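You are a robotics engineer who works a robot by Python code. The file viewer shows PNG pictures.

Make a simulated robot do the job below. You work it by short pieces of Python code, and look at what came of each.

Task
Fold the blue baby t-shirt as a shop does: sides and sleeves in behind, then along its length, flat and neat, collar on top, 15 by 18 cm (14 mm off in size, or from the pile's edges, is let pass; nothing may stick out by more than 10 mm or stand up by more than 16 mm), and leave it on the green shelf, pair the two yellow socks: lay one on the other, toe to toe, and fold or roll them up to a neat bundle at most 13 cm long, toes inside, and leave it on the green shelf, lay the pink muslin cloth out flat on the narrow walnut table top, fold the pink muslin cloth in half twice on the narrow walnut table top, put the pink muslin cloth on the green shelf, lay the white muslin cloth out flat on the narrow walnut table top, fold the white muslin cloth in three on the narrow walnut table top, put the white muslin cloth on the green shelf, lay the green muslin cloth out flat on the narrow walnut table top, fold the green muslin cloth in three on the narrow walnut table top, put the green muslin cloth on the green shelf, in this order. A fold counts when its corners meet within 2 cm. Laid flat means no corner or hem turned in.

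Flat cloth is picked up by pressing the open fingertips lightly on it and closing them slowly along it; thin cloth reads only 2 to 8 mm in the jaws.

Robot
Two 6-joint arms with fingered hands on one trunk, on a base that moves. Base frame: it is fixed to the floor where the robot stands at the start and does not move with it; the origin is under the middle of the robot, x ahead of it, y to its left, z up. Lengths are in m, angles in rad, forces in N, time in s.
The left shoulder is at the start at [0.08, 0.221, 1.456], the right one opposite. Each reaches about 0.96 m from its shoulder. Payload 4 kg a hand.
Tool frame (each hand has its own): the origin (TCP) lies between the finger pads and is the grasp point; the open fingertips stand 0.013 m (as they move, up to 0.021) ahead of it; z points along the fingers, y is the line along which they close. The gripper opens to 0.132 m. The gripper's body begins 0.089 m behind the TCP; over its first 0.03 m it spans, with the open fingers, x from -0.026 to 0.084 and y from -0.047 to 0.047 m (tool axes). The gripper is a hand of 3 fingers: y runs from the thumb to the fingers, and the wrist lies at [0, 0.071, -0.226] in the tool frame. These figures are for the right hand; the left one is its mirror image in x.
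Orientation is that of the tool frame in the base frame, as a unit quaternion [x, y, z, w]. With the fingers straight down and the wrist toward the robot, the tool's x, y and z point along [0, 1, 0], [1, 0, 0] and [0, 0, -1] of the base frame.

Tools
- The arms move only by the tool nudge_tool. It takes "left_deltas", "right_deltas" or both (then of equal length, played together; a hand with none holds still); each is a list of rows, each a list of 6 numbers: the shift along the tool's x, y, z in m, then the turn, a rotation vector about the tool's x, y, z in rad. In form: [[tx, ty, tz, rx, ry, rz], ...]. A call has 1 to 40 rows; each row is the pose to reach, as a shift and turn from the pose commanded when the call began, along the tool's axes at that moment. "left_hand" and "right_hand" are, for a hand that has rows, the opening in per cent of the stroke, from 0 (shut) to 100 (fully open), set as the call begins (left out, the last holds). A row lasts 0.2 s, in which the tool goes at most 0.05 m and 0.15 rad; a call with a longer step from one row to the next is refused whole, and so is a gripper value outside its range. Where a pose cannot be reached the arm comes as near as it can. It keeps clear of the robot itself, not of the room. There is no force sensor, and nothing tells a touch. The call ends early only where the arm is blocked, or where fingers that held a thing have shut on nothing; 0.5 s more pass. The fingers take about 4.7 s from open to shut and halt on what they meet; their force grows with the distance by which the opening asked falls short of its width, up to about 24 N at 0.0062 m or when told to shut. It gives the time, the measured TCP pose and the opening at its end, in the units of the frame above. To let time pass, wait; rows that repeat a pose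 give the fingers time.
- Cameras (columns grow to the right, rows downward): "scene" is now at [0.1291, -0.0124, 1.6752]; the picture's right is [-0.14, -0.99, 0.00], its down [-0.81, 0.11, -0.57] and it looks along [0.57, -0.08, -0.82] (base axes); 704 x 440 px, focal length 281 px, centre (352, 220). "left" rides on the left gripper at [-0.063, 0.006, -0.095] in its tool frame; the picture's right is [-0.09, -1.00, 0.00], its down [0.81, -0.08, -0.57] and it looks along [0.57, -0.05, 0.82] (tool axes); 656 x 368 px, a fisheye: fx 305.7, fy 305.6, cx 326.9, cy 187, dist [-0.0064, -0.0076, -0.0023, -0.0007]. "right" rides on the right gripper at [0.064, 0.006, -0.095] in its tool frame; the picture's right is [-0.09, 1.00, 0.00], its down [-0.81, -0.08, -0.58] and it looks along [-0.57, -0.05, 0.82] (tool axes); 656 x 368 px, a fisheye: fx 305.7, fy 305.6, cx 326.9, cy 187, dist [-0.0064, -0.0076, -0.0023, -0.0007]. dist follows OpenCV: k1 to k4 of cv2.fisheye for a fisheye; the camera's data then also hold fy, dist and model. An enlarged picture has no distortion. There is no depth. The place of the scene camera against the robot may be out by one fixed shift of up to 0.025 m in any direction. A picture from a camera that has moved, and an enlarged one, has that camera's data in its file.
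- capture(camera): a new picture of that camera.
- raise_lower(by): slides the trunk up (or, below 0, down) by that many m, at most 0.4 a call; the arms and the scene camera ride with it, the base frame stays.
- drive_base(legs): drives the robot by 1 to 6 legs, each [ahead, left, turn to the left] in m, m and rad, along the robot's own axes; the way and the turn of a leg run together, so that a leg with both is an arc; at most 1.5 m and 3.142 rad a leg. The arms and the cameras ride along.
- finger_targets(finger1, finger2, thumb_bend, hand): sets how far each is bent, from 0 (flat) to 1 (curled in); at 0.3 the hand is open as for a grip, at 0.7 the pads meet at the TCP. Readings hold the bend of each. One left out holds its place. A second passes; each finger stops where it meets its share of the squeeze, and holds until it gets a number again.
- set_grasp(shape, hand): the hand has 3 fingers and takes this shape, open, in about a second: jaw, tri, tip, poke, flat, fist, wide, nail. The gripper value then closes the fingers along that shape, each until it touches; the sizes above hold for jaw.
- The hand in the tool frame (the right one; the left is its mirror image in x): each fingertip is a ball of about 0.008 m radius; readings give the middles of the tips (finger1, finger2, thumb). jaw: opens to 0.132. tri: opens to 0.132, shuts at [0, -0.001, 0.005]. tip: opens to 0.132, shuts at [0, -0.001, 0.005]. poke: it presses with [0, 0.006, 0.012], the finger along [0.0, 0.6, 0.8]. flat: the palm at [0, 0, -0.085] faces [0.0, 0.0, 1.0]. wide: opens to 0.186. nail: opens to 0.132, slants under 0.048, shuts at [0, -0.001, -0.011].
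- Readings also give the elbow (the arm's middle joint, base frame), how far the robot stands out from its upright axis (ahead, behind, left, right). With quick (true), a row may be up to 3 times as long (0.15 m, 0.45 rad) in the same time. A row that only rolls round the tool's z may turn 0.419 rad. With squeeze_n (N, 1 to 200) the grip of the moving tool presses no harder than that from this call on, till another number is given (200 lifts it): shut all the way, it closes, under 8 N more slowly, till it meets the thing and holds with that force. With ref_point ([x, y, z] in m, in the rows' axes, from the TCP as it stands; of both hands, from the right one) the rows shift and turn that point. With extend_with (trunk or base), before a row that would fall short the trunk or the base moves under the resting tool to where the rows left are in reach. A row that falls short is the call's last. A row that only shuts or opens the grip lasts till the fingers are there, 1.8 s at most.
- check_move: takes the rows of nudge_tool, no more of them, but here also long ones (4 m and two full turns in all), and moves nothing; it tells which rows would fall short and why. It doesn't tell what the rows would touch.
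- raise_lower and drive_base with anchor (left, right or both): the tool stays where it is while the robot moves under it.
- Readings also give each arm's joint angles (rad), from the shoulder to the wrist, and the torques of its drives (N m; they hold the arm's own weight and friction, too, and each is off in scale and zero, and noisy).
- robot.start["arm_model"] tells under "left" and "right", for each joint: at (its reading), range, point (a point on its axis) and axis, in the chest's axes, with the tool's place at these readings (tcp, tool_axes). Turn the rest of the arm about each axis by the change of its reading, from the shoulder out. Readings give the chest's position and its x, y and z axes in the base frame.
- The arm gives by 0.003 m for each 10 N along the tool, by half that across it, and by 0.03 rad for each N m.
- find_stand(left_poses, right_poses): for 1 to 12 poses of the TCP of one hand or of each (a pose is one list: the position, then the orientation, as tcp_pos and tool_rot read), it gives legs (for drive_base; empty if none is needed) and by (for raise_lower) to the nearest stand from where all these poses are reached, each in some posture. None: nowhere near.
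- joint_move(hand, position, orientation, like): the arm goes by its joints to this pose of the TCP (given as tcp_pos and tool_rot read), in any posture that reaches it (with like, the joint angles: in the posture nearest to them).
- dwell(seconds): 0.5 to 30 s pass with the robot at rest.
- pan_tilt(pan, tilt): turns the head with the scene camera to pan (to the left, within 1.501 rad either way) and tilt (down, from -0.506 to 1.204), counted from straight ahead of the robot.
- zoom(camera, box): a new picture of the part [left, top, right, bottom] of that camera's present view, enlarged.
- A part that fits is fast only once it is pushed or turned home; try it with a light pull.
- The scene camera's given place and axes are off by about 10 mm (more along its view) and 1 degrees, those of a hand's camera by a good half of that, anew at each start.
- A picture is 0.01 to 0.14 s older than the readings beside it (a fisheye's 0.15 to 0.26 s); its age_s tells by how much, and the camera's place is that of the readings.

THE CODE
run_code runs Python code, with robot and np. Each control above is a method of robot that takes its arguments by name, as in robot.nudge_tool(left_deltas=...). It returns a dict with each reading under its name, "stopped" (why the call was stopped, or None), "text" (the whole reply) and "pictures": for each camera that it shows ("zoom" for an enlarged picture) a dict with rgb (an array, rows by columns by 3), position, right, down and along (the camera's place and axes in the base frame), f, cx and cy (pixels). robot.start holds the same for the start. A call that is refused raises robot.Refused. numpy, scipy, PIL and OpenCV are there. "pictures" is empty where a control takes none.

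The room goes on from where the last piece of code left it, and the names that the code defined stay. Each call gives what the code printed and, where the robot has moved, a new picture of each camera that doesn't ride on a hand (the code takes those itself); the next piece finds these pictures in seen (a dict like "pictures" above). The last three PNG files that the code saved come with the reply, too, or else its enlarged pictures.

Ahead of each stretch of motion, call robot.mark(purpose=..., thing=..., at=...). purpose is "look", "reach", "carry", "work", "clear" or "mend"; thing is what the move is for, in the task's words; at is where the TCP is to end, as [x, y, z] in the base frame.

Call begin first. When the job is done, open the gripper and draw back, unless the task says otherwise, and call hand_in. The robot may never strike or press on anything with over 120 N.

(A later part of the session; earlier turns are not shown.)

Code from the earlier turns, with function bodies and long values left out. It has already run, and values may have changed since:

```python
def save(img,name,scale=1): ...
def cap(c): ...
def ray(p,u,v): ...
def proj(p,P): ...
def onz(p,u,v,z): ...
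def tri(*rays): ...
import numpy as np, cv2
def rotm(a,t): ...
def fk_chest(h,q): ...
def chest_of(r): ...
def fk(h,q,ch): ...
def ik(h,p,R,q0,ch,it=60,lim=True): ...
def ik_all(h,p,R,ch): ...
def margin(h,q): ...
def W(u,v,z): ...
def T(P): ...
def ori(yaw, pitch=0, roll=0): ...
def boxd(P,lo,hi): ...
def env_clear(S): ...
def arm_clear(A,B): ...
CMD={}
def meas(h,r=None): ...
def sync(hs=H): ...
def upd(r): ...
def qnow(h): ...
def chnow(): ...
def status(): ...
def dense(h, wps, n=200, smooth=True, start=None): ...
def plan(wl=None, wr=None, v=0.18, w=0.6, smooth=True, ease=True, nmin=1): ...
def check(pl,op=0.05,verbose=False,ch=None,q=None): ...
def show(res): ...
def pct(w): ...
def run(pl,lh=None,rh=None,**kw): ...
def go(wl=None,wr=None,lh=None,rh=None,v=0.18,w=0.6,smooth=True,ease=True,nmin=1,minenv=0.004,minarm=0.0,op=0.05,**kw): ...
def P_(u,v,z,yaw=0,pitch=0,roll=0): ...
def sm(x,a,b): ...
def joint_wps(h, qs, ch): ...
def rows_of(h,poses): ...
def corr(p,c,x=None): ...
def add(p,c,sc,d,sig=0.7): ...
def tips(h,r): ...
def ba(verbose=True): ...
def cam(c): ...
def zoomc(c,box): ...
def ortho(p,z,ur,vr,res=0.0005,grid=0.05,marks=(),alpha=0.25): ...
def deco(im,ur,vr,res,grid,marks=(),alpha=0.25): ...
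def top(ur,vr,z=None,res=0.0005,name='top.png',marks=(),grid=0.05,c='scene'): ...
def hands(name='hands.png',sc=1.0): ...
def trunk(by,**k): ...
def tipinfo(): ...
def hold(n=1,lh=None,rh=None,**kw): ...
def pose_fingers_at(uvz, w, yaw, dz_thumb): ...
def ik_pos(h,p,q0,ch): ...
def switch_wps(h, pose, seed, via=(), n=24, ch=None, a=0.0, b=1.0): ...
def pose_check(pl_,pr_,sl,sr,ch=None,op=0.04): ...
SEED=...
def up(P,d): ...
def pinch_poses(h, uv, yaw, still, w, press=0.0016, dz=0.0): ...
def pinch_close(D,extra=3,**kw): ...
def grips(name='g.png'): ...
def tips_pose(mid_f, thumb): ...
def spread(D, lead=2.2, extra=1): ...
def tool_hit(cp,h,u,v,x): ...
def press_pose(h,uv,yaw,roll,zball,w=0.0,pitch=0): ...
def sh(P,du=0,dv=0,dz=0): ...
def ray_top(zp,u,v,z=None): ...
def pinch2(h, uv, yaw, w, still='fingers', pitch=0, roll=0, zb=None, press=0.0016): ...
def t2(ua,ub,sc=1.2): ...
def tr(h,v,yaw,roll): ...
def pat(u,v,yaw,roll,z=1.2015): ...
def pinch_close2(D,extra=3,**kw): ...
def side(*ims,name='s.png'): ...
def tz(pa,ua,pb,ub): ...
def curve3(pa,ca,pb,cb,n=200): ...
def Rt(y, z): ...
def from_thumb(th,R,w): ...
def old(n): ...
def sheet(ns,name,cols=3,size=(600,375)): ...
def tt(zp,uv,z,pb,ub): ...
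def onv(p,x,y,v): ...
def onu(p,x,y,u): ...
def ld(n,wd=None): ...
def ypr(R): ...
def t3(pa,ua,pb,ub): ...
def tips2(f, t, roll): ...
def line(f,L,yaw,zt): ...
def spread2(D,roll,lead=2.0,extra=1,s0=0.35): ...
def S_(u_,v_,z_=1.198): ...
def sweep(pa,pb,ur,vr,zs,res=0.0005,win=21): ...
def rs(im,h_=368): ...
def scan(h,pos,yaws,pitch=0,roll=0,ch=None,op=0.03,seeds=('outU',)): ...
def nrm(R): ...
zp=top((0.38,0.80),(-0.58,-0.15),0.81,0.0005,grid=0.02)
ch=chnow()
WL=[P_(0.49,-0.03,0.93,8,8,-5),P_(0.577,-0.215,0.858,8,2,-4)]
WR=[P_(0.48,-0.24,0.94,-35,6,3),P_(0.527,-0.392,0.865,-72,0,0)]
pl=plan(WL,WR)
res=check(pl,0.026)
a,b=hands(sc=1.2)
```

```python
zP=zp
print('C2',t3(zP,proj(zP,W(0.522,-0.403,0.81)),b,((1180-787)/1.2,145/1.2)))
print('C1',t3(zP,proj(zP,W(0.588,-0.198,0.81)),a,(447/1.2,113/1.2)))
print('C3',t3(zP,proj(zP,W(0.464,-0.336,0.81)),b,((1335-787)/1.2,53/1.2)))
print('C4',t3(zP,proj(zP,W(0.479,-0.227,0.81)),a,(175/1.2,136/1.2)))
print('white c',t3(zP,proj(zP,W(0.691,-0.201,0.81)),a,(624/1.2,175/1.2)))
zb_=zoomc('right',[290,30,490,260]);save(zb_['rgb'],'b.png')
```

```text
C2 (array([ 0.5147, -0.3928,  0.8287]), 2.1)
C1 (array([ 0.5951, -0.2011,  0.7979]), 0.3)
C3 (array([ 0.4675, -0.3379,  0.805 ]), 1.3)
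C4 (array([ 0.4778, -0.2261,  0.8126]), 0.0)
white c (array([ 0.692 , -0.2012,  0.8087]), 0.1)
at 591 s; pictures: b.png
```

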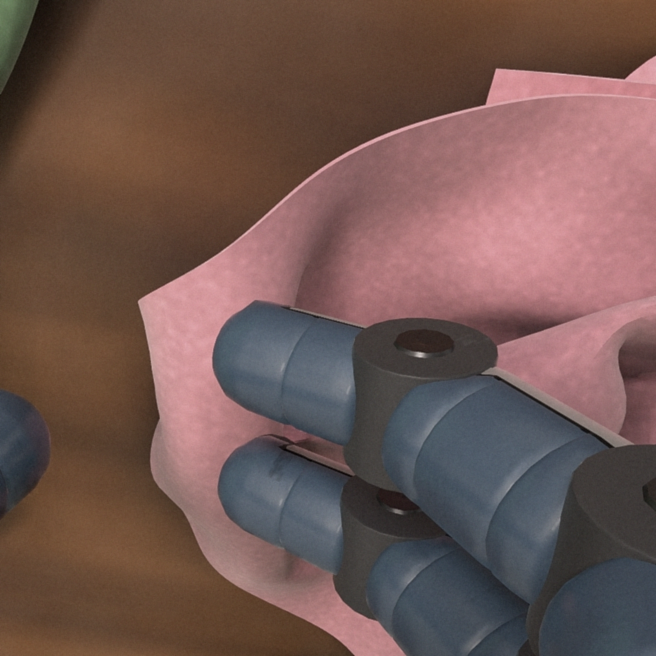

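```python
AL,BL=pinch2('left',(0.567,-0.228),9,0.024,'fingers',pitch=-1.0,roll=-3,zb=0.8105)
AR,BR=pinch2('right',(0.520,-0.364),-86,0.026,'fingers',pitch=0,roll=1.5,zb=0.8105)
pl=plan([up(AL,0.02),AL],[up(AR,0.035),AR],v=0.08);res=check(pl,0.026);show(res)
go([up(AL,0.02),AL],[up(AR,0.035),AR],v=0.08,op=0.026,minarm=-0.002);status()
pinch_close({'left':(AL,BL),'right':(AR,BR)});status()
grips()
```

```text
{'ik': 0, 'mar': (0.21, 'left', 6, [-0.88, 1.0, 0.25, -0.66, -0.89, -1.87]), 'env': (0.017, 'fing', 'table', 'left', 6), 'arm': (-0.005, 'wrist', 'wrist', 3), 'jump': 0.16, 'N': 7} {'left': [-0.88, 1.0, 0.25, -0.66, -0.89, -1.87], 'right': [0.37, 0.13, 1.7, -0.63, -1.58, -1.98]}
{'ik': 0, 'mar': (0.21, 'left', 6, [-0.88, 1.0, 0.25, -0.66, -0.89, -1.87]), 'env': (0.017, 'fing', 'table', 'left', 6), 'arm': (-0.005, 'wrist', 'wrist', 3), 'jump': 0.16, 'N': 7} {'left': [-0.88, 1.0, 0.25, -0.66, -0.89, -1.87], 'right': [0.37, 0.13, 1.7, -0.63, -1.58, -1.98]}
Traceback (most recent call last):
  File "code277", line 4, in <module>
    go([up(AL,0.02),AL],[up(AR,0.035),AR],v=0.08,op=0.026,minarm=-0.002);status()
    ~~^^^^^^^^^^^^^^^^^^^^^^^^^^^^^^^^^^^^^^^^^^^^^^^^^^^^^^^^^^^^^^^^^^
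RuntimeError: plan check failed
at 591 s; pictures: none, as the robot has not moved
```

```python
AL,BL=pinch2('left',(0.567,-0.227),5,0.024,'fingers',pitch=-1.0,roll=-3.5,zb=0.8105)
AR,BR=pinch2('right',(0.522,-0.365),-77,0.026,'fingers',pitch=1,roll=4,zb=0.8128)
pl=plan([up(AL,0.02),AL],[up(AR,0.035),AR],v=0.08);res=check(pl,0.026);show(res);show(check({'left':[AL,BL],'right':[AR,BR]},0.026))
go([up(AL,0.02),AL],[up(AR,0.035),AR],v=0.08,op=0.026,minarm=0.002);status()
pinch_close({'left':(AL,BL),'right':(AR,BR)});status()
grips()
```

```text
{'ik': 0, 'mar': (0.4, 'left', 5, [-0.87, 0.91, 0.43, -0.59, -0.91, -2.01]), 'env': (0.017, 'fing', 'table', 'left', 5), 'arm': (0.011, 'wrist', 'wrist', 1), 'jump': 0.14, 'N': 6} {'left': [-0.87, 0.91, 0.43, -0.59, -0.91, -2.01], 'right': [0.4, 0.12, 1.73, -0.53, -1.49, -2.13]}
{'ik': 0, 'mar': (0.4, 'left', 0, [-0.87, 0.91, 0.43, -0.59, -0.91, -2.01]), 'env': (0.017, 'fing', 'table', 'left', 0), 'arm': (-0.004, 'wrist', 'wrist', 1), 'jump': 0.46, 'N': 2} {'left': [-0.89, 0.83, 0.59, -0.56, -0.98, -2.04], 'right': [0.37, 0.1, 1.76, -0.54, -1.51, -2.11]}
left uvz [ 0.5876 -0.2251  0.8147] err mm [ 0.1 -0.2 -0.3] rot err 0.009 w 0.0258 q [-0.88  0.9   0.45 -0.6  -0.92 -2.  ]
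right uvz [ 0.5258 -0.3865  0.8168] err mm [-0.9 -0.2  0.4] rot err 0.001 w 0.0259 q [ 0.4   0.11  1.74 -0.53 -1.49 -2.13]
clock 592.7 chest z 1.3577 stopped None
left uvz [ 0.574  -0.2271  0.8154] err mm [ 0.9 -0.9  0. ] rot err 0.007 w 0.0 q [-0.89  0.82  0.6  -0.57 -0.99 -2.04]
right uvz [ 0.5221 -0.3708  0.8166] err mm [-1.2  0.4 -0.8] rot err 0.004 w 0.0 q [ 0.37  0.09  1.77 -0.54 -1.51 -2.11]
clock 594.8 chest z 1.3576 stopped None
at 595 s; pictures: scene, g.png
```

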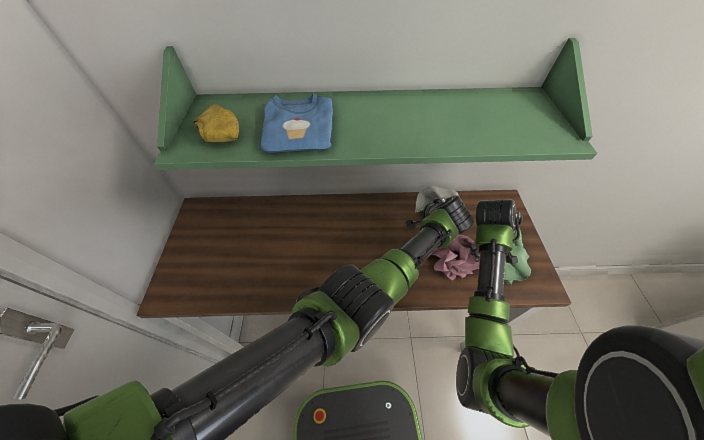

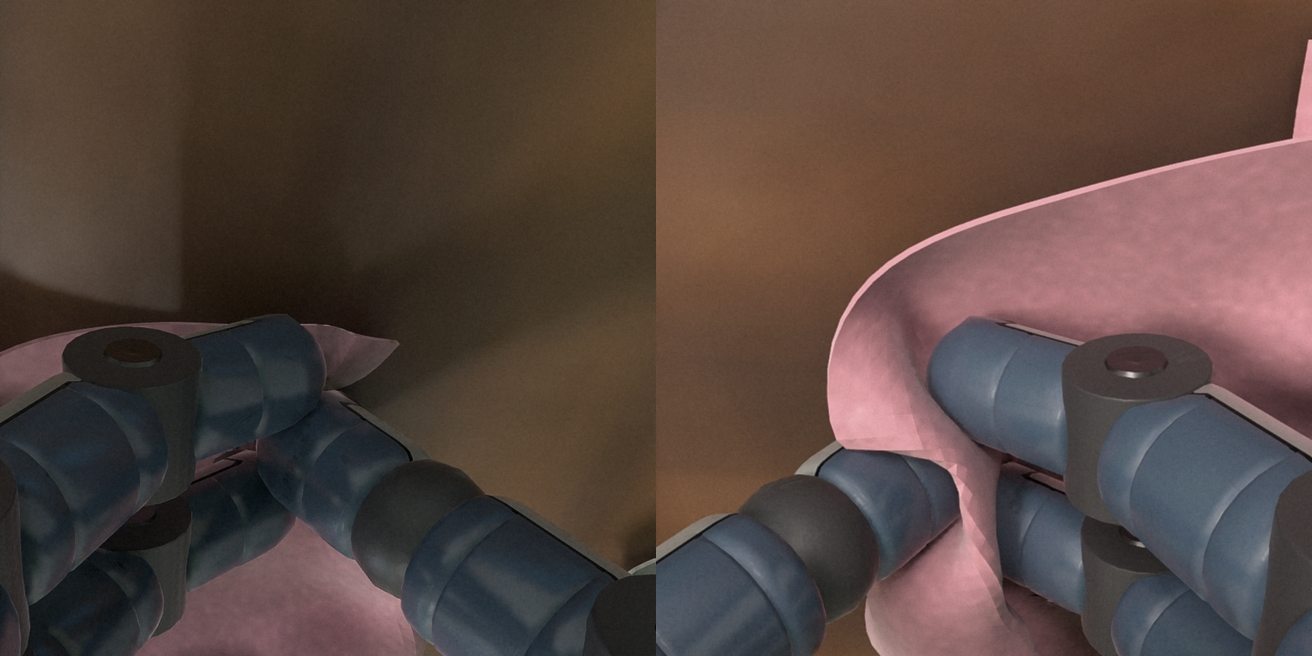

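```python
robot.mark(purpose='carry',thing='pink muslin cloth, to spread it',at=W(0.33,0.0,0.87).tolist())
WL=[P_(0.572,-0.222,0.84,5,0,-4),P_(0.55,-0.19,0.875,5,2,-4)];WR=[P_(0.521,-0.372,0.842,-75,1,4),P_(0.51,-0.365,0.877,-60,2,4)]
go(WL,WR,v=0.09,op=0.0,minarm=-0.006);status()
a,b=hands(sc=1.2)
```

```text
left uvz [ 0.5494 -0.19    0.8724] err mm [-0.6  0.  -2.6] rot err 0.006 w 0.0 q [-0.89  0.58  1.19 -0.52 -1.25 -2.22]
right uvz [ 0.5088 -0.3653  0.8755] err mm [-1.2 -0.3 -1.5] rot err 0.004 w 0.0 q [ 0.4   0.04  2.   -0.39 -1.5  -2.44]
clock 597.0 chest z 1.3576 stopped None
at 597 s; pictures: scene, hands.png
```

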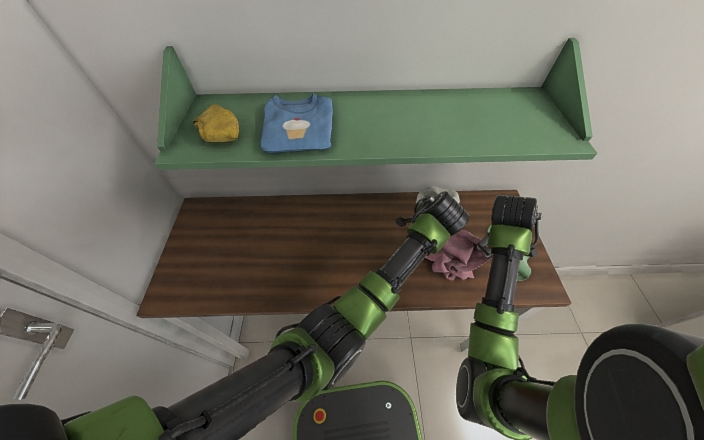

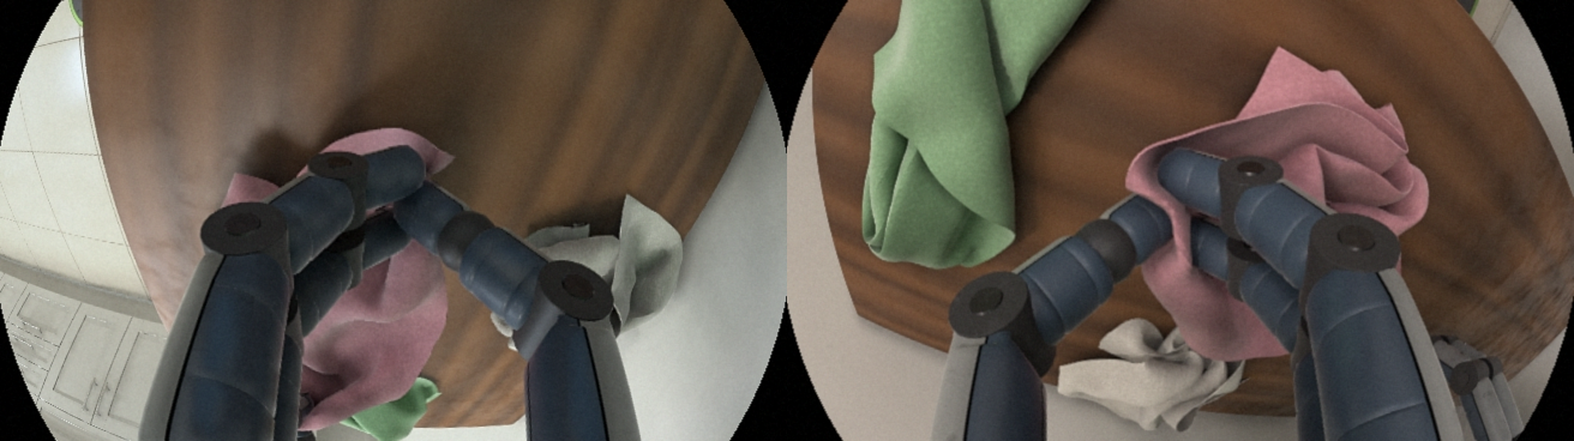

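```python
WL=[P_(0.48,-0.06,0.95,5,4,-4),P_(0.40,0.06,0.94,7,0,-3),P_(0.335,0.10,0.885,9,-6,-2)]
WR=[P_(0.46,-0.26,0.95,-35,4,4),P_(0.395,-0.145,0.94,-22,0,3),P_(0.335,-0.105,0.885,-18,-6,2)]
pl=plan(WL,WR,v=0.13);res=check(pl,0.0);show(res)
go(WL,WR,v=0.13,op=0.0);status()
a,b=hands(sc=1.2)
zs=zoomc('scene',[270,260,450,400]);save(zs['rgb'],'zs.png')
```

```text
{'ik': 0, 'mar': (0.09, 'right', 12, [-0.22, -0.23, 2.47, -0.4, -1.67, -2.56]), 'env': (0.048, 'flange', 'shelf', 'left', 3), 'arm': (0.036, 'wrist', 'wrist', 0), 'jump': 0.13, 'N': 18} {'left': [-0.61, -0.23, 2.31, -0.33, -1.58, -2.56], 'right': [-0.46, -0.36, 2.41, -0.45, -1.64, -2.38]}
left uvz [0.3352 0.1015 0.884 ] err mm [ 0.2  1.5 -1. ] rot err 0.006 w 0.0 q [-0.62 -0.24  2.31 -0.34 -1.58 -2.56]
right uvz [ 0.3346 -0.1039  0.884 ] err mm [-0.4  1.1 -1. ] rot err 0.004 w 0.0 q [-0.47 -0.37  2.41 -0.45 -1.64 -2.37]
clock 604.0 chest z 1.3576 stopped None
at 605 s; pictures: scene, hands.png, zs.png
```

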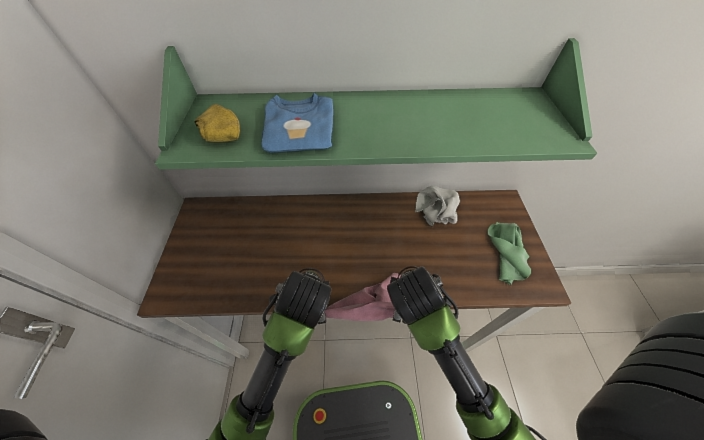

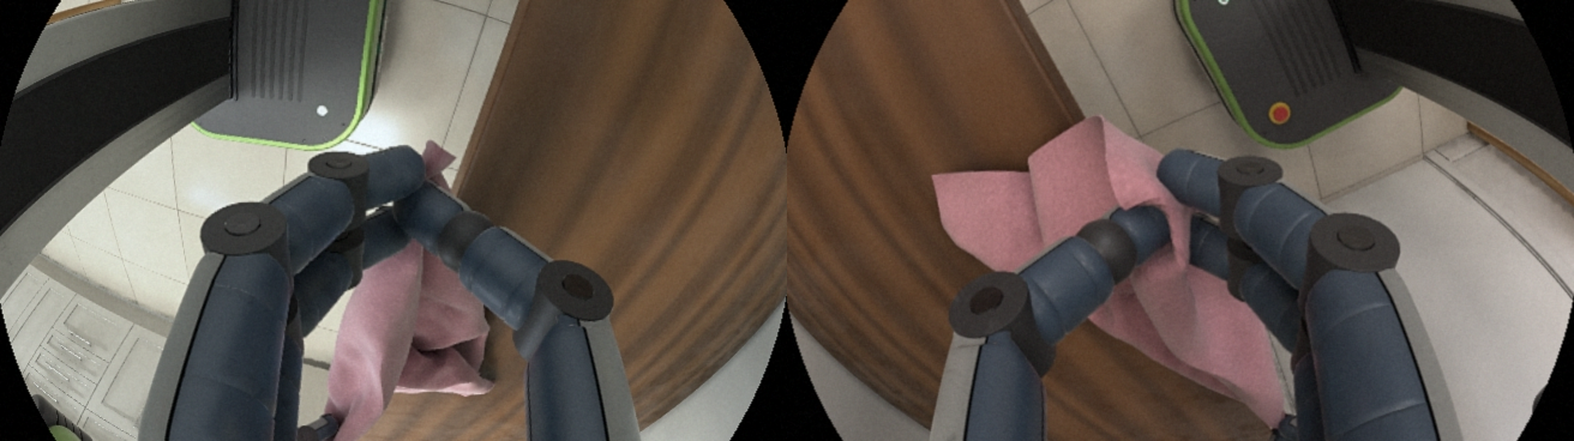

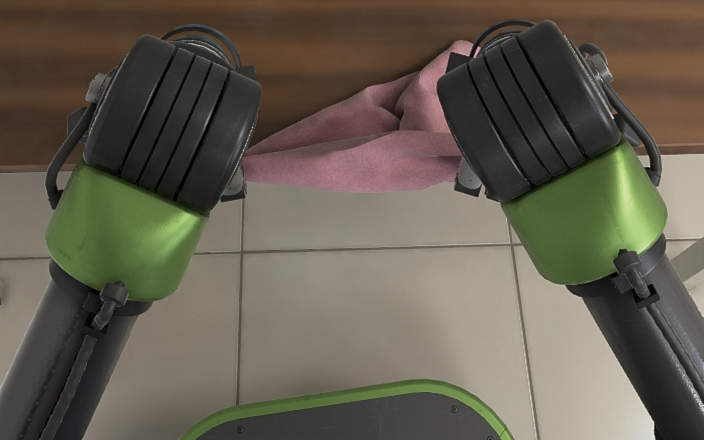

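```python
for uu,zz in ((0.42,1.08),(0.39,1.05),(0.36,1.0),(0.345,0.95)):
    best=[]
    for pt in (-10,0,10,20):
        for ro in (0,15,30,40):
            for y in (5,15):
                ql,el=ik('left',*P_(uu,0.13,zz,y,pt,-ro),qnow('left'),chnow());qr,er=ik('right',*P_(uu,-0.09,zz,-y,pt,ro),qnow('right'),chnow())
                if max(el,er)<1e-3:best.append((float(round(min(margin('left',ql),margin('right',qr)),2)),y,pt,ro))
    best.sort(reverse=True);print(uu,zz,best[:6],[t for t in best if t[3]<=15][:3])
```

```text
0.42 1.08 [(0.04, 5, -10, 40)] []
0.39 1.05 [(0.0, 15, -10, 40), (0.0, 5, -10, 40)] []
0.36 1.0 [(0.0, 15, -10, 40), (0.0, 5, -10, 40)] []
0.345 0.95 [(0.08, 15, -10, 0), (0.08, 5, -10, 0), (0.07, 5, -10, 40), (0.06, 15, -10, 40), (0.04, 15, -10, 15), (0.03, 15, 0, 0)] [(0.08, 15, -10, 0), (0.08, 5, -10, 0), (0.04, 15, -10, 15)]
at 605 s; pictures: none, as the robot has not moved
```

```python
WL=[P_(0.29,0.095,0.81,9,-2,-2),P_(0.265,0.09,0.68,9,2,-2)]
WR=[P_(0.29,-0.12,0.81,-18,-2,2),P_(0.265,-0.13,0.68,-18,2,2)]
pl=plan(WL,WR,v=0.14);res=check(pl,0.0);show(res)
go(WL,WR,v=0.14,op=0.0);status()
a,b=hands(sc=1.2)
```

```text
{'ik': 0, 'mar': (0.16, 'right', 0, [-0.46, -0.38, 2.4, -0.45, -1.62, -2.37]), 'env': (0.041, 'thumb', 'table', 'left', 5), 'arm': (0.082, 'wrist', 'wrist', 0), 'jump': 0.09, 'N': 10} {'left': [-0.92, -0.46, 1.84, -0.68, -1.0, -1.9], 'right': [-0.72, -0.63, 1.93, -0.74, -1.05, -1.69]}
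left uvz [0.2654 0.0917 0.6786] err mm [ 0.4  1.7 -1.4] rot err 0.007 w 0.0 q [-0.93 -0.47  1.84 -0.69 -1.   -1.88]
right uvz [ 0.2647 -0.129   0.6789] err mm [-0.3  1.  -1.1] rot err 0.002 w 0.0 q [-0.73 -0.63  1.92 -0.74 -1.06 -1.67]
clock 610.7 chest z 1.3576 stopped None
at 611 s; pictures: scene, hands.png
```

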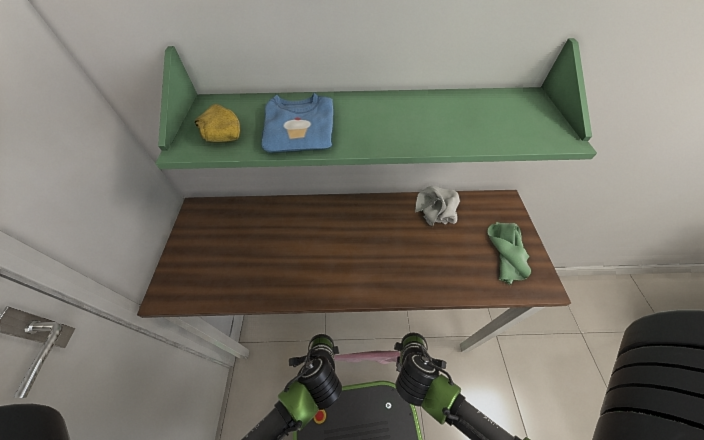

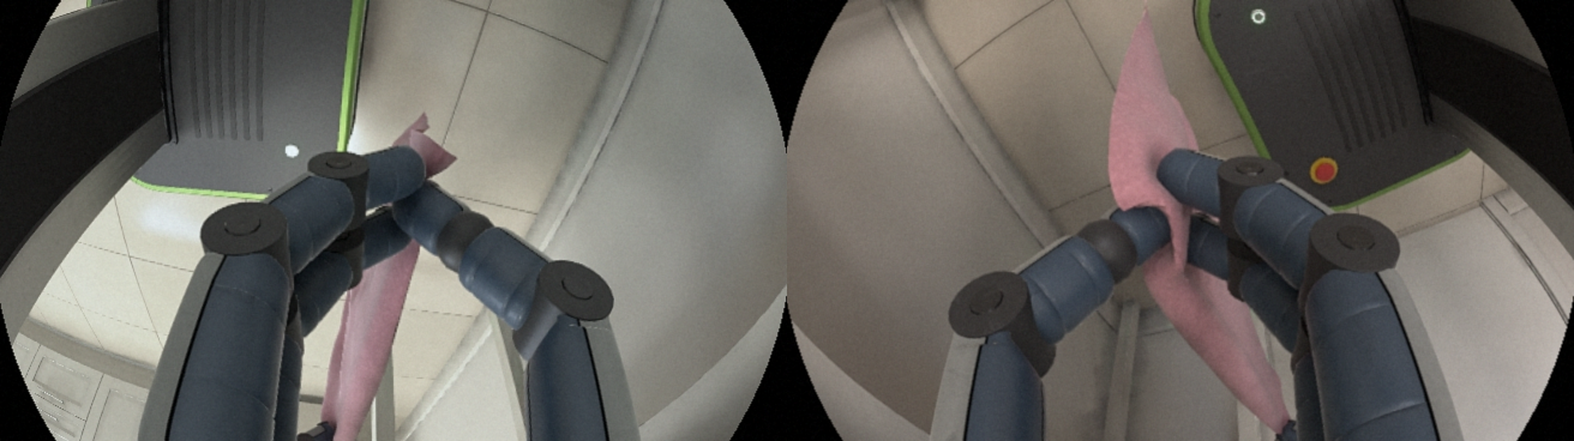

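```python
za=zoomc('left',[200,60,480,368]);zb_=zoomc('right',[200,0,480,368]);side(za['rgb'],zb_['rgb'])
zs=zoomc('scene',[310,325,430,400]);save(zs['rgb'],'zs.png')
print(onu(a,425/1.2,112/1.2,0.265),onu(b,(1145-787)/1.2,8/1.2,0.265))
```

```text
[0.265  0.1209 0.6672] [ 0.265 -0.184  0.539]
at 614 s; pictures: s.png, zs.png
```

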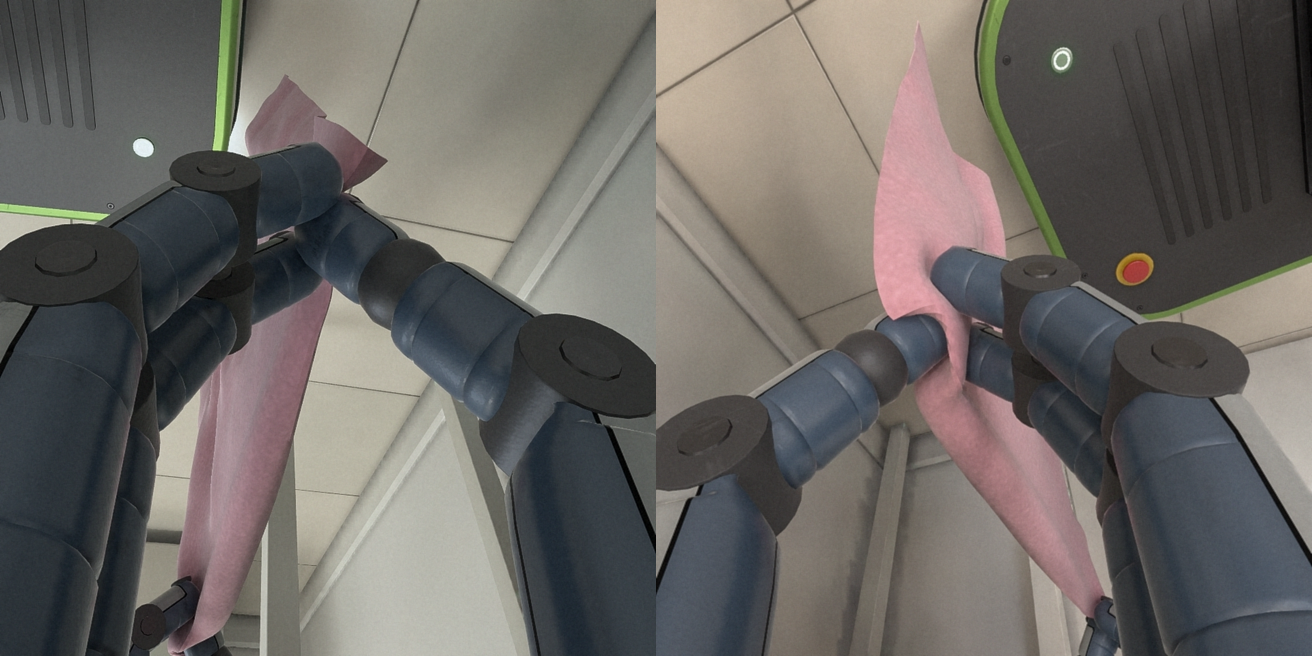

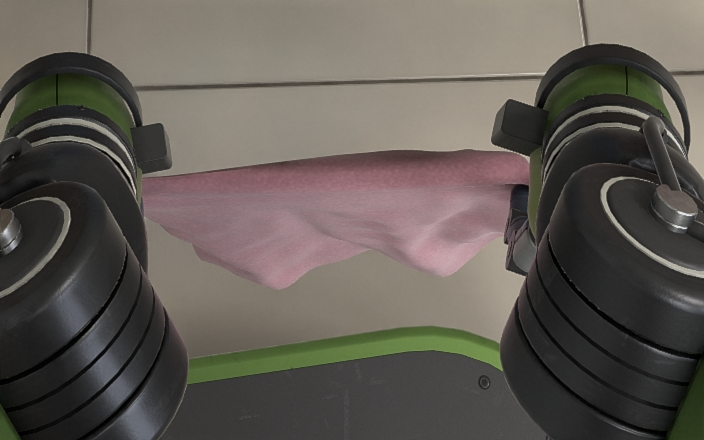

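```python
robot.mark(purpose='work',thing='pink muslin cloth, laid out flat',at=W(0.69,0.0,0.83).tolist())
WL=[P_(0.29,0.105,0.80,9,-2,-2),P_(0.335,0.111,0.855,9,-5,-2),P_(0.42,0.111,0.86,8,-5,-2),P_(0.56,0.111,0.845,7,-6,-1),P_(0.675,0.111,0.83,7,-10,0)]
WR=[P_(0.29,-0.116,0.80,-18,-2,2),P_(0.335,-0.111,0.855,-18,-5,2),P_(0.42,-0.111,0.86,-18,-5,2),P_(0.56,-0.111,0.845,-18,-6,1),P_(0.675,-0.111,0.83,-18,-10,0)]
pl=plan(WL,WR,v=0.11);res=check(pl,0.0);show(res)
go(WL,WR,v=0.11,op=0.0);status()
a,b=hands(sc=1.2)
zp=top((0.34,0.79),(-0.22,0.22),0.806,0.0006,grid=0.02)
```

```text
{'ik': 0, 'mar': (0.21, 'right', 8, [-0.49, -0.47, 2.35, -0.47, -1.47, -2.28]), 'env': (0.032, 'thumb', 'table', 'left', 26), 'arm': (0.084, 'wrist', 'wrist', 26), 'jump': 0.14, 'N': 27} {'left': [-0.32, 0.67, 0.94, -0.2, -1.12, -2.78], 'right': [-0.11, 0.51, 1.21, -0.31, -1.29, -2.6]}
left uvz [0.6759 0.1108 0.8286] err mm [ 0.9 -0.2 -1.4] rot err 0.003 w 0.0 q [-0.32  0.65  0.99 -0.2  -1.14 -2.78]
right uvz [ 0.6749 -0.1118  0.829 ] err mm [-0.1 -0.8 -1. ] rot err 0.003 w 0.0 q [-0.11  0.49  1.25 -0.31 -1.3  -2.61]
clock 621.3 chest z 1.3576 stopped None
at 622 s; pictures: scene, hands.png, top.png
```

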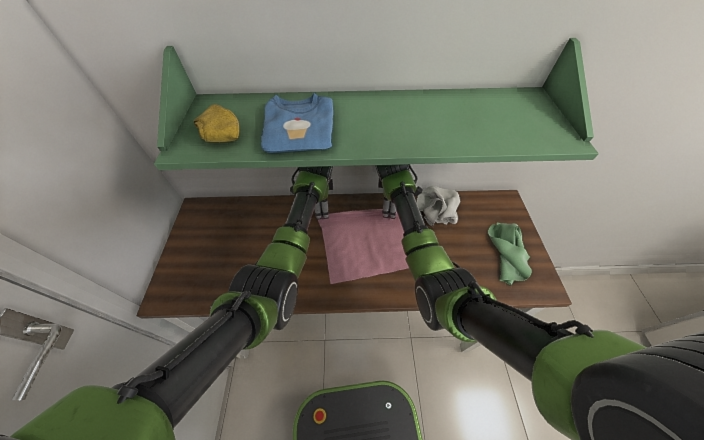

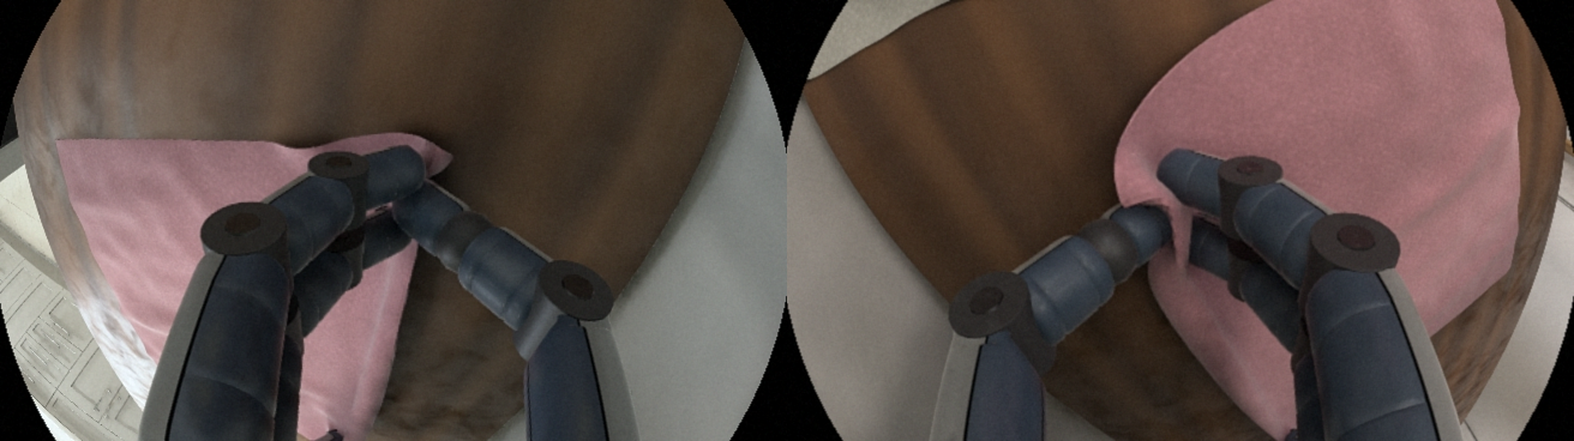

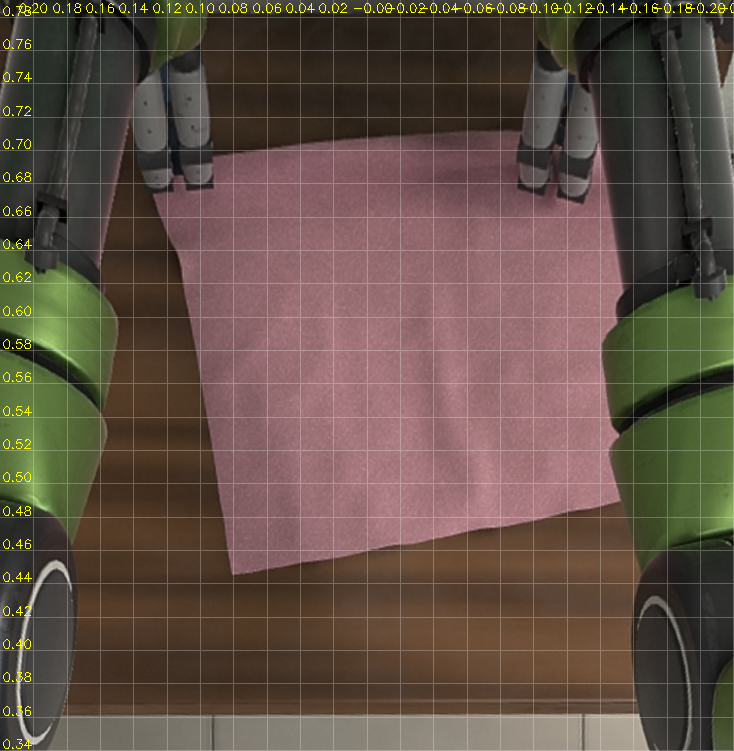

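```python
def release(D,w1=0.03,lift=0.04,back=0.0,n0=None):
    # D[h]: horizontal table direction in which the thumb leaves; the fingers stay, then the hand lifts
    pl={};n=n0 or int(np.ceil(w1/0.0056))
    for h,dv in D.items():
        p_,R_=CMD[h];d=-R_[:,1]*1.0;d[2]=0;d/=np.linalg.norm(d)
        pl[h]=[(p_+d*min(w1/2,0.0028*(i+2))*dv,R_) for i in range(n)]
        e_=pl[h][-1][0]
        for s in (0.15,0.5,0.85,1.0):pl[h].append((e_+np.array([0,0,lift*s])-d*back*s,R_))
    res=check(pl,w1)
    if res['ik']>0.002 or res['env'][0]<0.003:show(res);raise RuntimeError('check')
    return run(pl,w1 if 'left' in D else None,w1 if 'right' in D else None)
go([P_(0.688,0.110,0.8195,7,-5,0)],[P_(0.680,-0.111,0.8195,-18,-5,0)],v=0.05,op=0.0)
robot.mark(purpose='clear',thing='pink muslin cloth',at=W(0.70,0.0,0.86).tolist())
release({'left':1,'right':1},0.024,0.04);status()
a,b=hands(sc=1.2)
zp=top((0.40,0.79),(-0.22,0.18),0.804,0.0005,grid=0.02)
```

```text
left uvz [0.7003 0.1109 0.858 ] err mm [ 0.3 -0.6 -1.5] rot err 0.006 w 0.025 q [-0.32  0.66  1.04 -0.22 -1.12 -2.78]
right uvz [ 0.6909 -0.1157  0.8577] err mm [-0.5 -1.  -1.8] rot err 0.004 w 0.0242 q [-0.1   0.48  1.34 -0.33 -1.3  -2.62]
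clock 627.7 chest z 1.3576 stopped None
at 628 s; pictures: scene, hands.png, top.png
```

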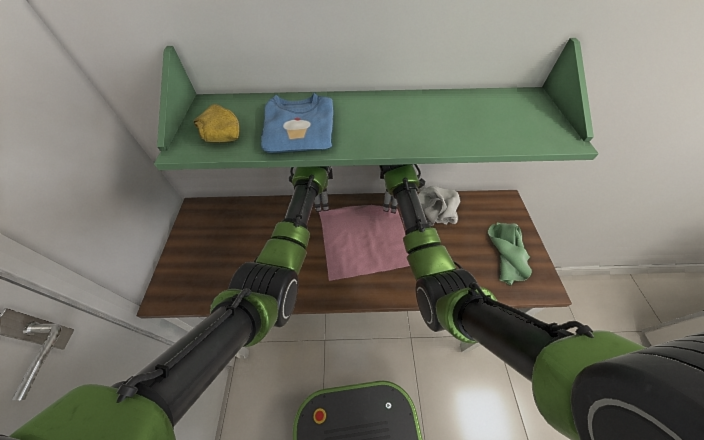

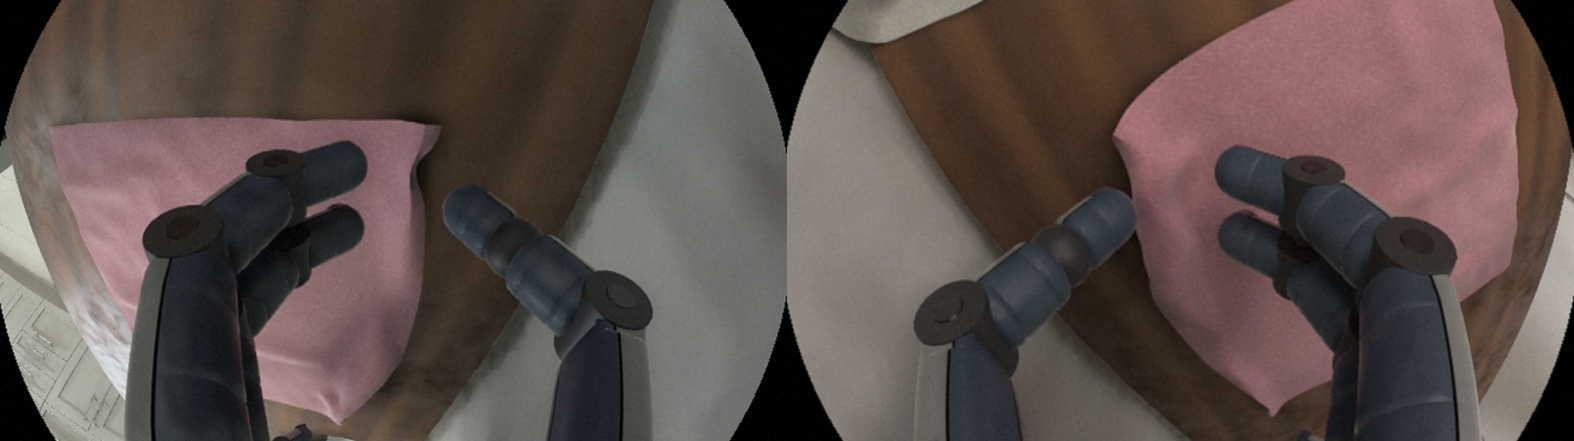

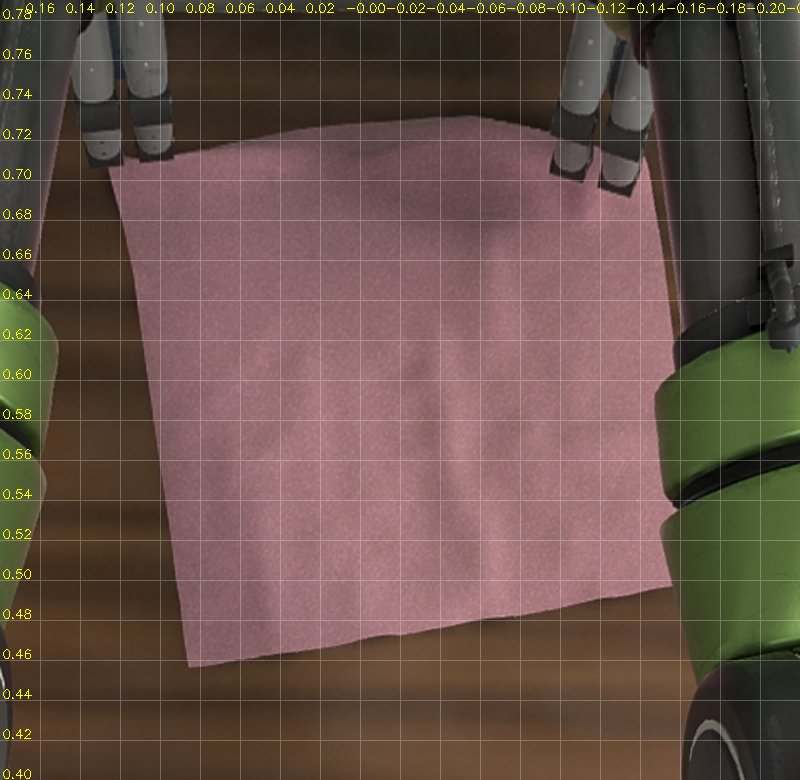

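```python
za=zoomc('left',[180,70,420,368]);zb_=zoomc('right',[230,60,450,368]);side(za['rgb'],zb_['rgb'])
print('FR',t3(a,(335/1.2,423/1.2),b,((1113-787)/1.2,135/1.2)),'FL',t3(a,(440/1.2,126/1.2),b,((1272-787)/1.2,416/1.2)))
```

```text
FR (array([ 0.6998, -0.1364,  0.8204]), 4.3) FL (array([0.7073, 0.1266, 0.8129]), 1.9)
at 628 s; pictures: s.png
```

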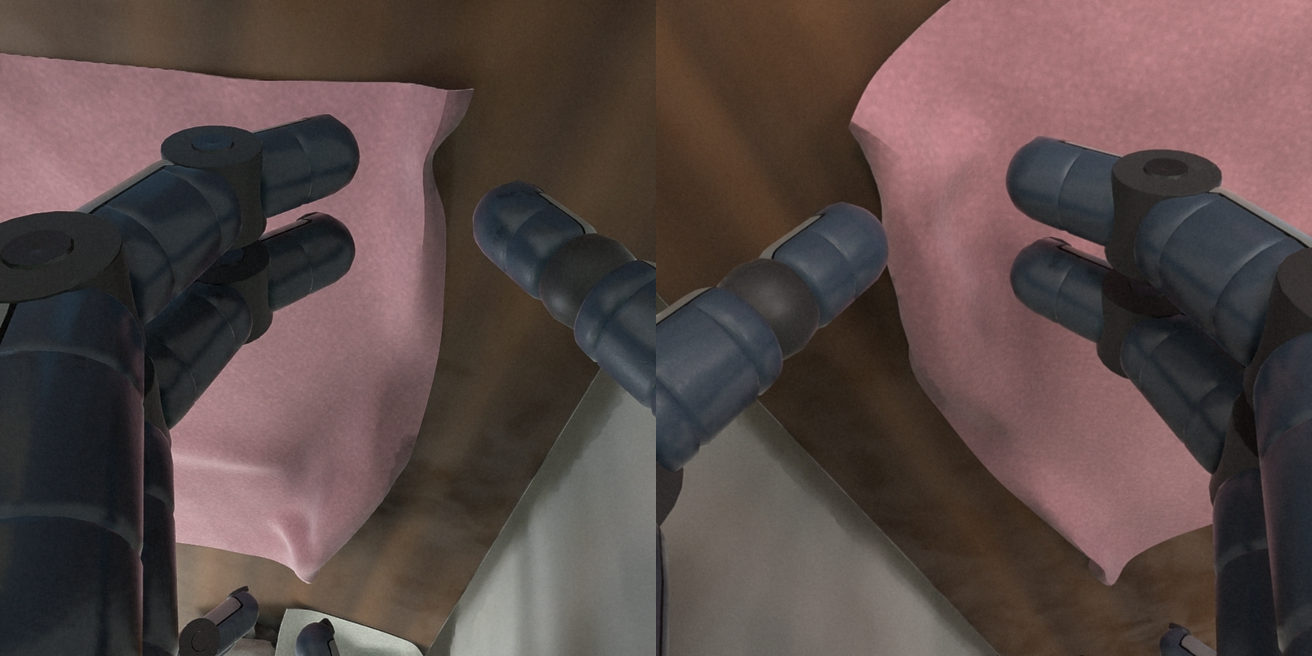

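```python
zb_=zoomc('right',[235,60,355,220]);za=zoomc('left',[230,290,340,368])
side(np.clip(za['rgb'].astype(float)*1.5,0,255).astype(np.uint8),np.clip(zb_['rgb'].astype(float)*1.3,0,255).astype(np.uint8))
save(ortho(zoomc('right',[200,0,656,368]),0.805,(0.46,0.78),(-0.22,0.02),0.0005,0.02),'o.png')
```

```text
at 628 s; pictures: s.png, o.png
```

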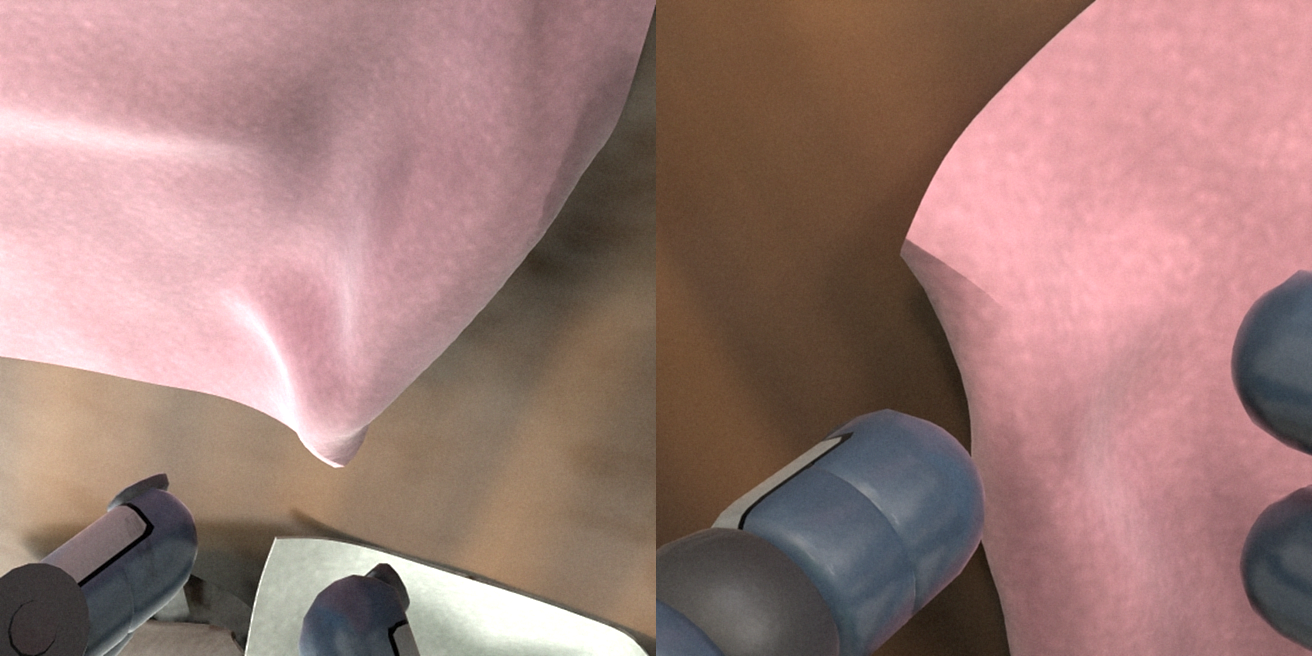

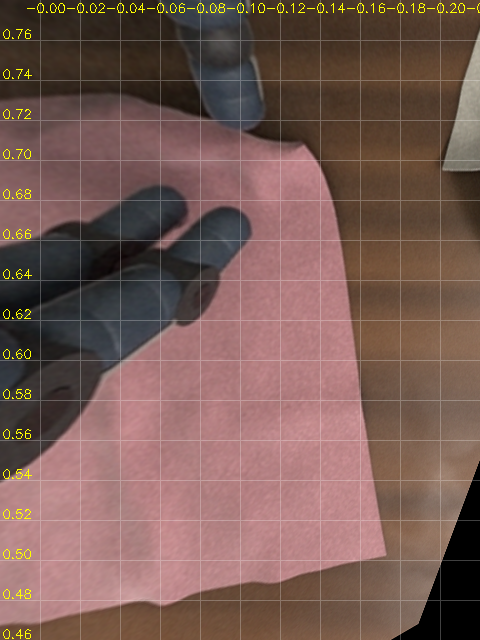

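```python
robot.mark(purpose='mend',thing='tucked corner of the pink muslin cloth',at=W(0.46,-0.13,0.815).tolist())
WR=[P_(0.57,-0.135,0.845,-12,0,0),P_(0.545,-0.137,0.8155,-10,-1,0)]
pl=plan(None,WR,v=0.14);res=check(pl,0.024);show(res)
go(None,WR,v=0.14,op=0.024);status()
go(None,[P_(0.468,-0.125,0.8155,-18,-1,0)],v=0.05,op=0.024);status()
a,b=hands(sc=1.2)
zp=top((0.38,0.79),(-0.22,0.18),0.804,0.0005,grid=0.02)
```

```text
{'ik': 0, 'mar': (0.27, 'right', 6, [-0.12, 0.03, 1.84, -0.27, -1.24, -2.73]), 'env': (0.018, 'fing', 'table', 'right', 7), 'arm': (0.088, 'wrist', 'wrist', 0), 'jump': 0.13, 'N': 8} {'left': [-0.32, 0.66, 1.04, -0.22, -1.12, -2.78], 'right': [-0.12, 0.02, 1.83, -0.27, -1.23, -2.73]}
left uvz [0.7002 0.1108 0.8583] err mm [ 0.2 -0.6 -1.2] rot err 0.006 w 0.025 q [-0.32  0.66  1.03 -0.22 -1.12 -2.78]
right uvz [ 0.5449 -0.137   0.8158] err mm [-0.1 -0.   0.3] rot err 0.004 w 0.0245 q [-0.12  0.01  1.84 -0.27 -1.23 -2.73]
clock 629.7 chest z 1.3577 stopped None
left uvz [0.7002 0.1108 0.8581] err mm [ 0.2 -0.6 -1.4] rot err 0.006 w 0.025 q [-0.32  0.66  1.03 -0.22 -1.12 -2.78]
right uvz [ 0.4685 -0.1249  0.8161] err mm [0.5 0.1 0.6] rot err 0.007 w 0.023 q [-0.24 -0.16  2.02 -0.41 -1.31 -2.49]
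clock 632.3 chest z 1.3576 stopped None
at 632 s; pictures: scene, hands.png, top.png
```

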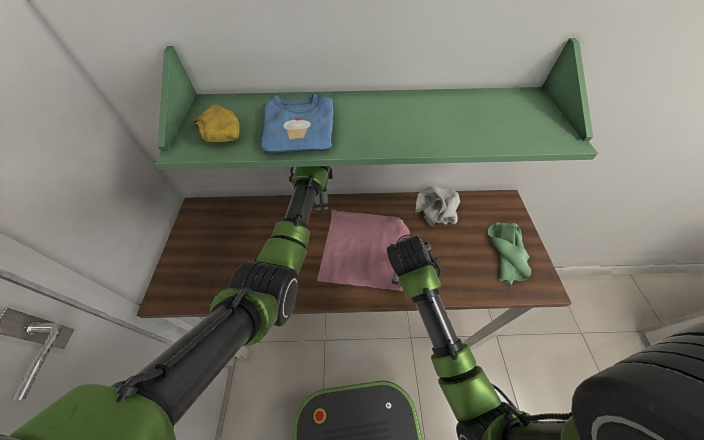

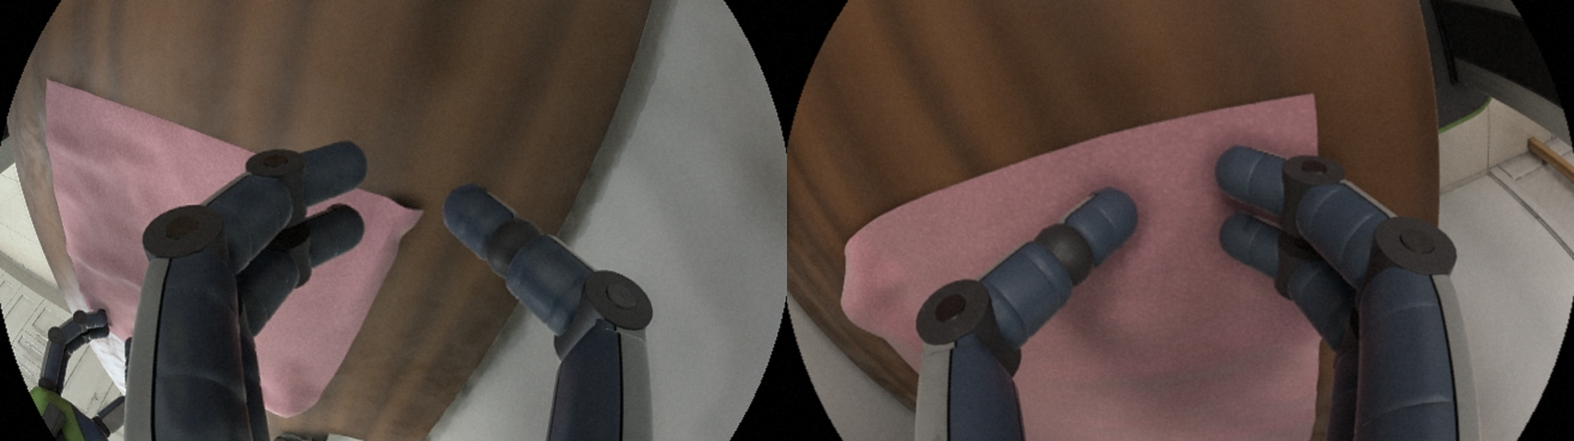

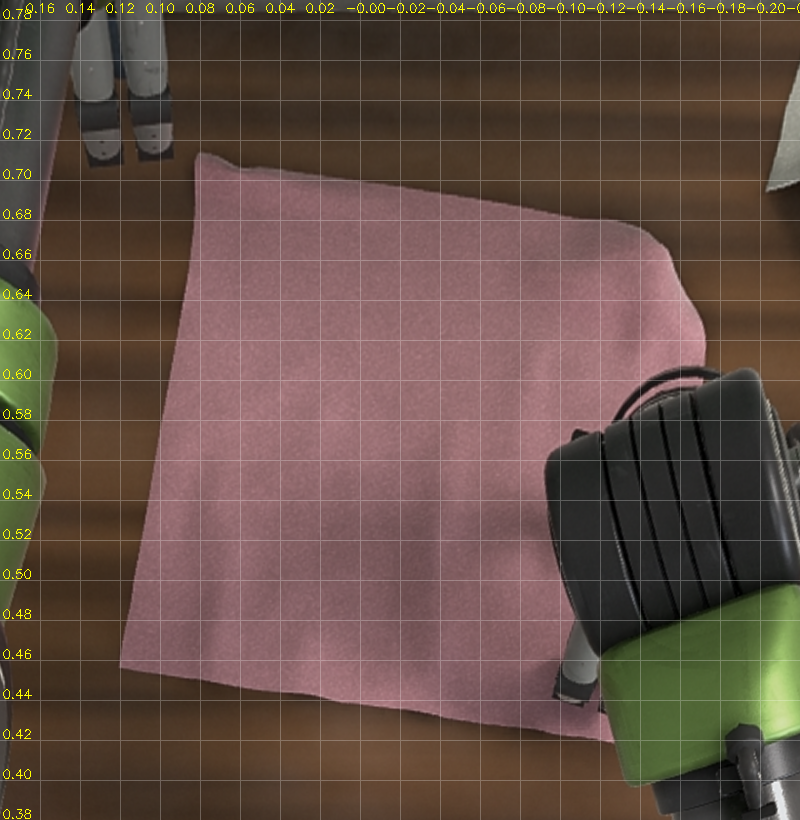

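```python
zb_=zoomc('right',[20,160,140,320]);za=zoomc('left',[190,280,300,368]);zs=zoomc('scene',[380,200,420,245])
side(np.clip(za['rgb'].astype(float)*1.4,0,255).astype(np.uint8),np.clip(zb_['rgb'].astype(float)*1.3,0,255).astype(np.uint8));save(zs['rgb'],'zs.png')
```

```text
at 632 s; pictures: s.png, zs.png
```

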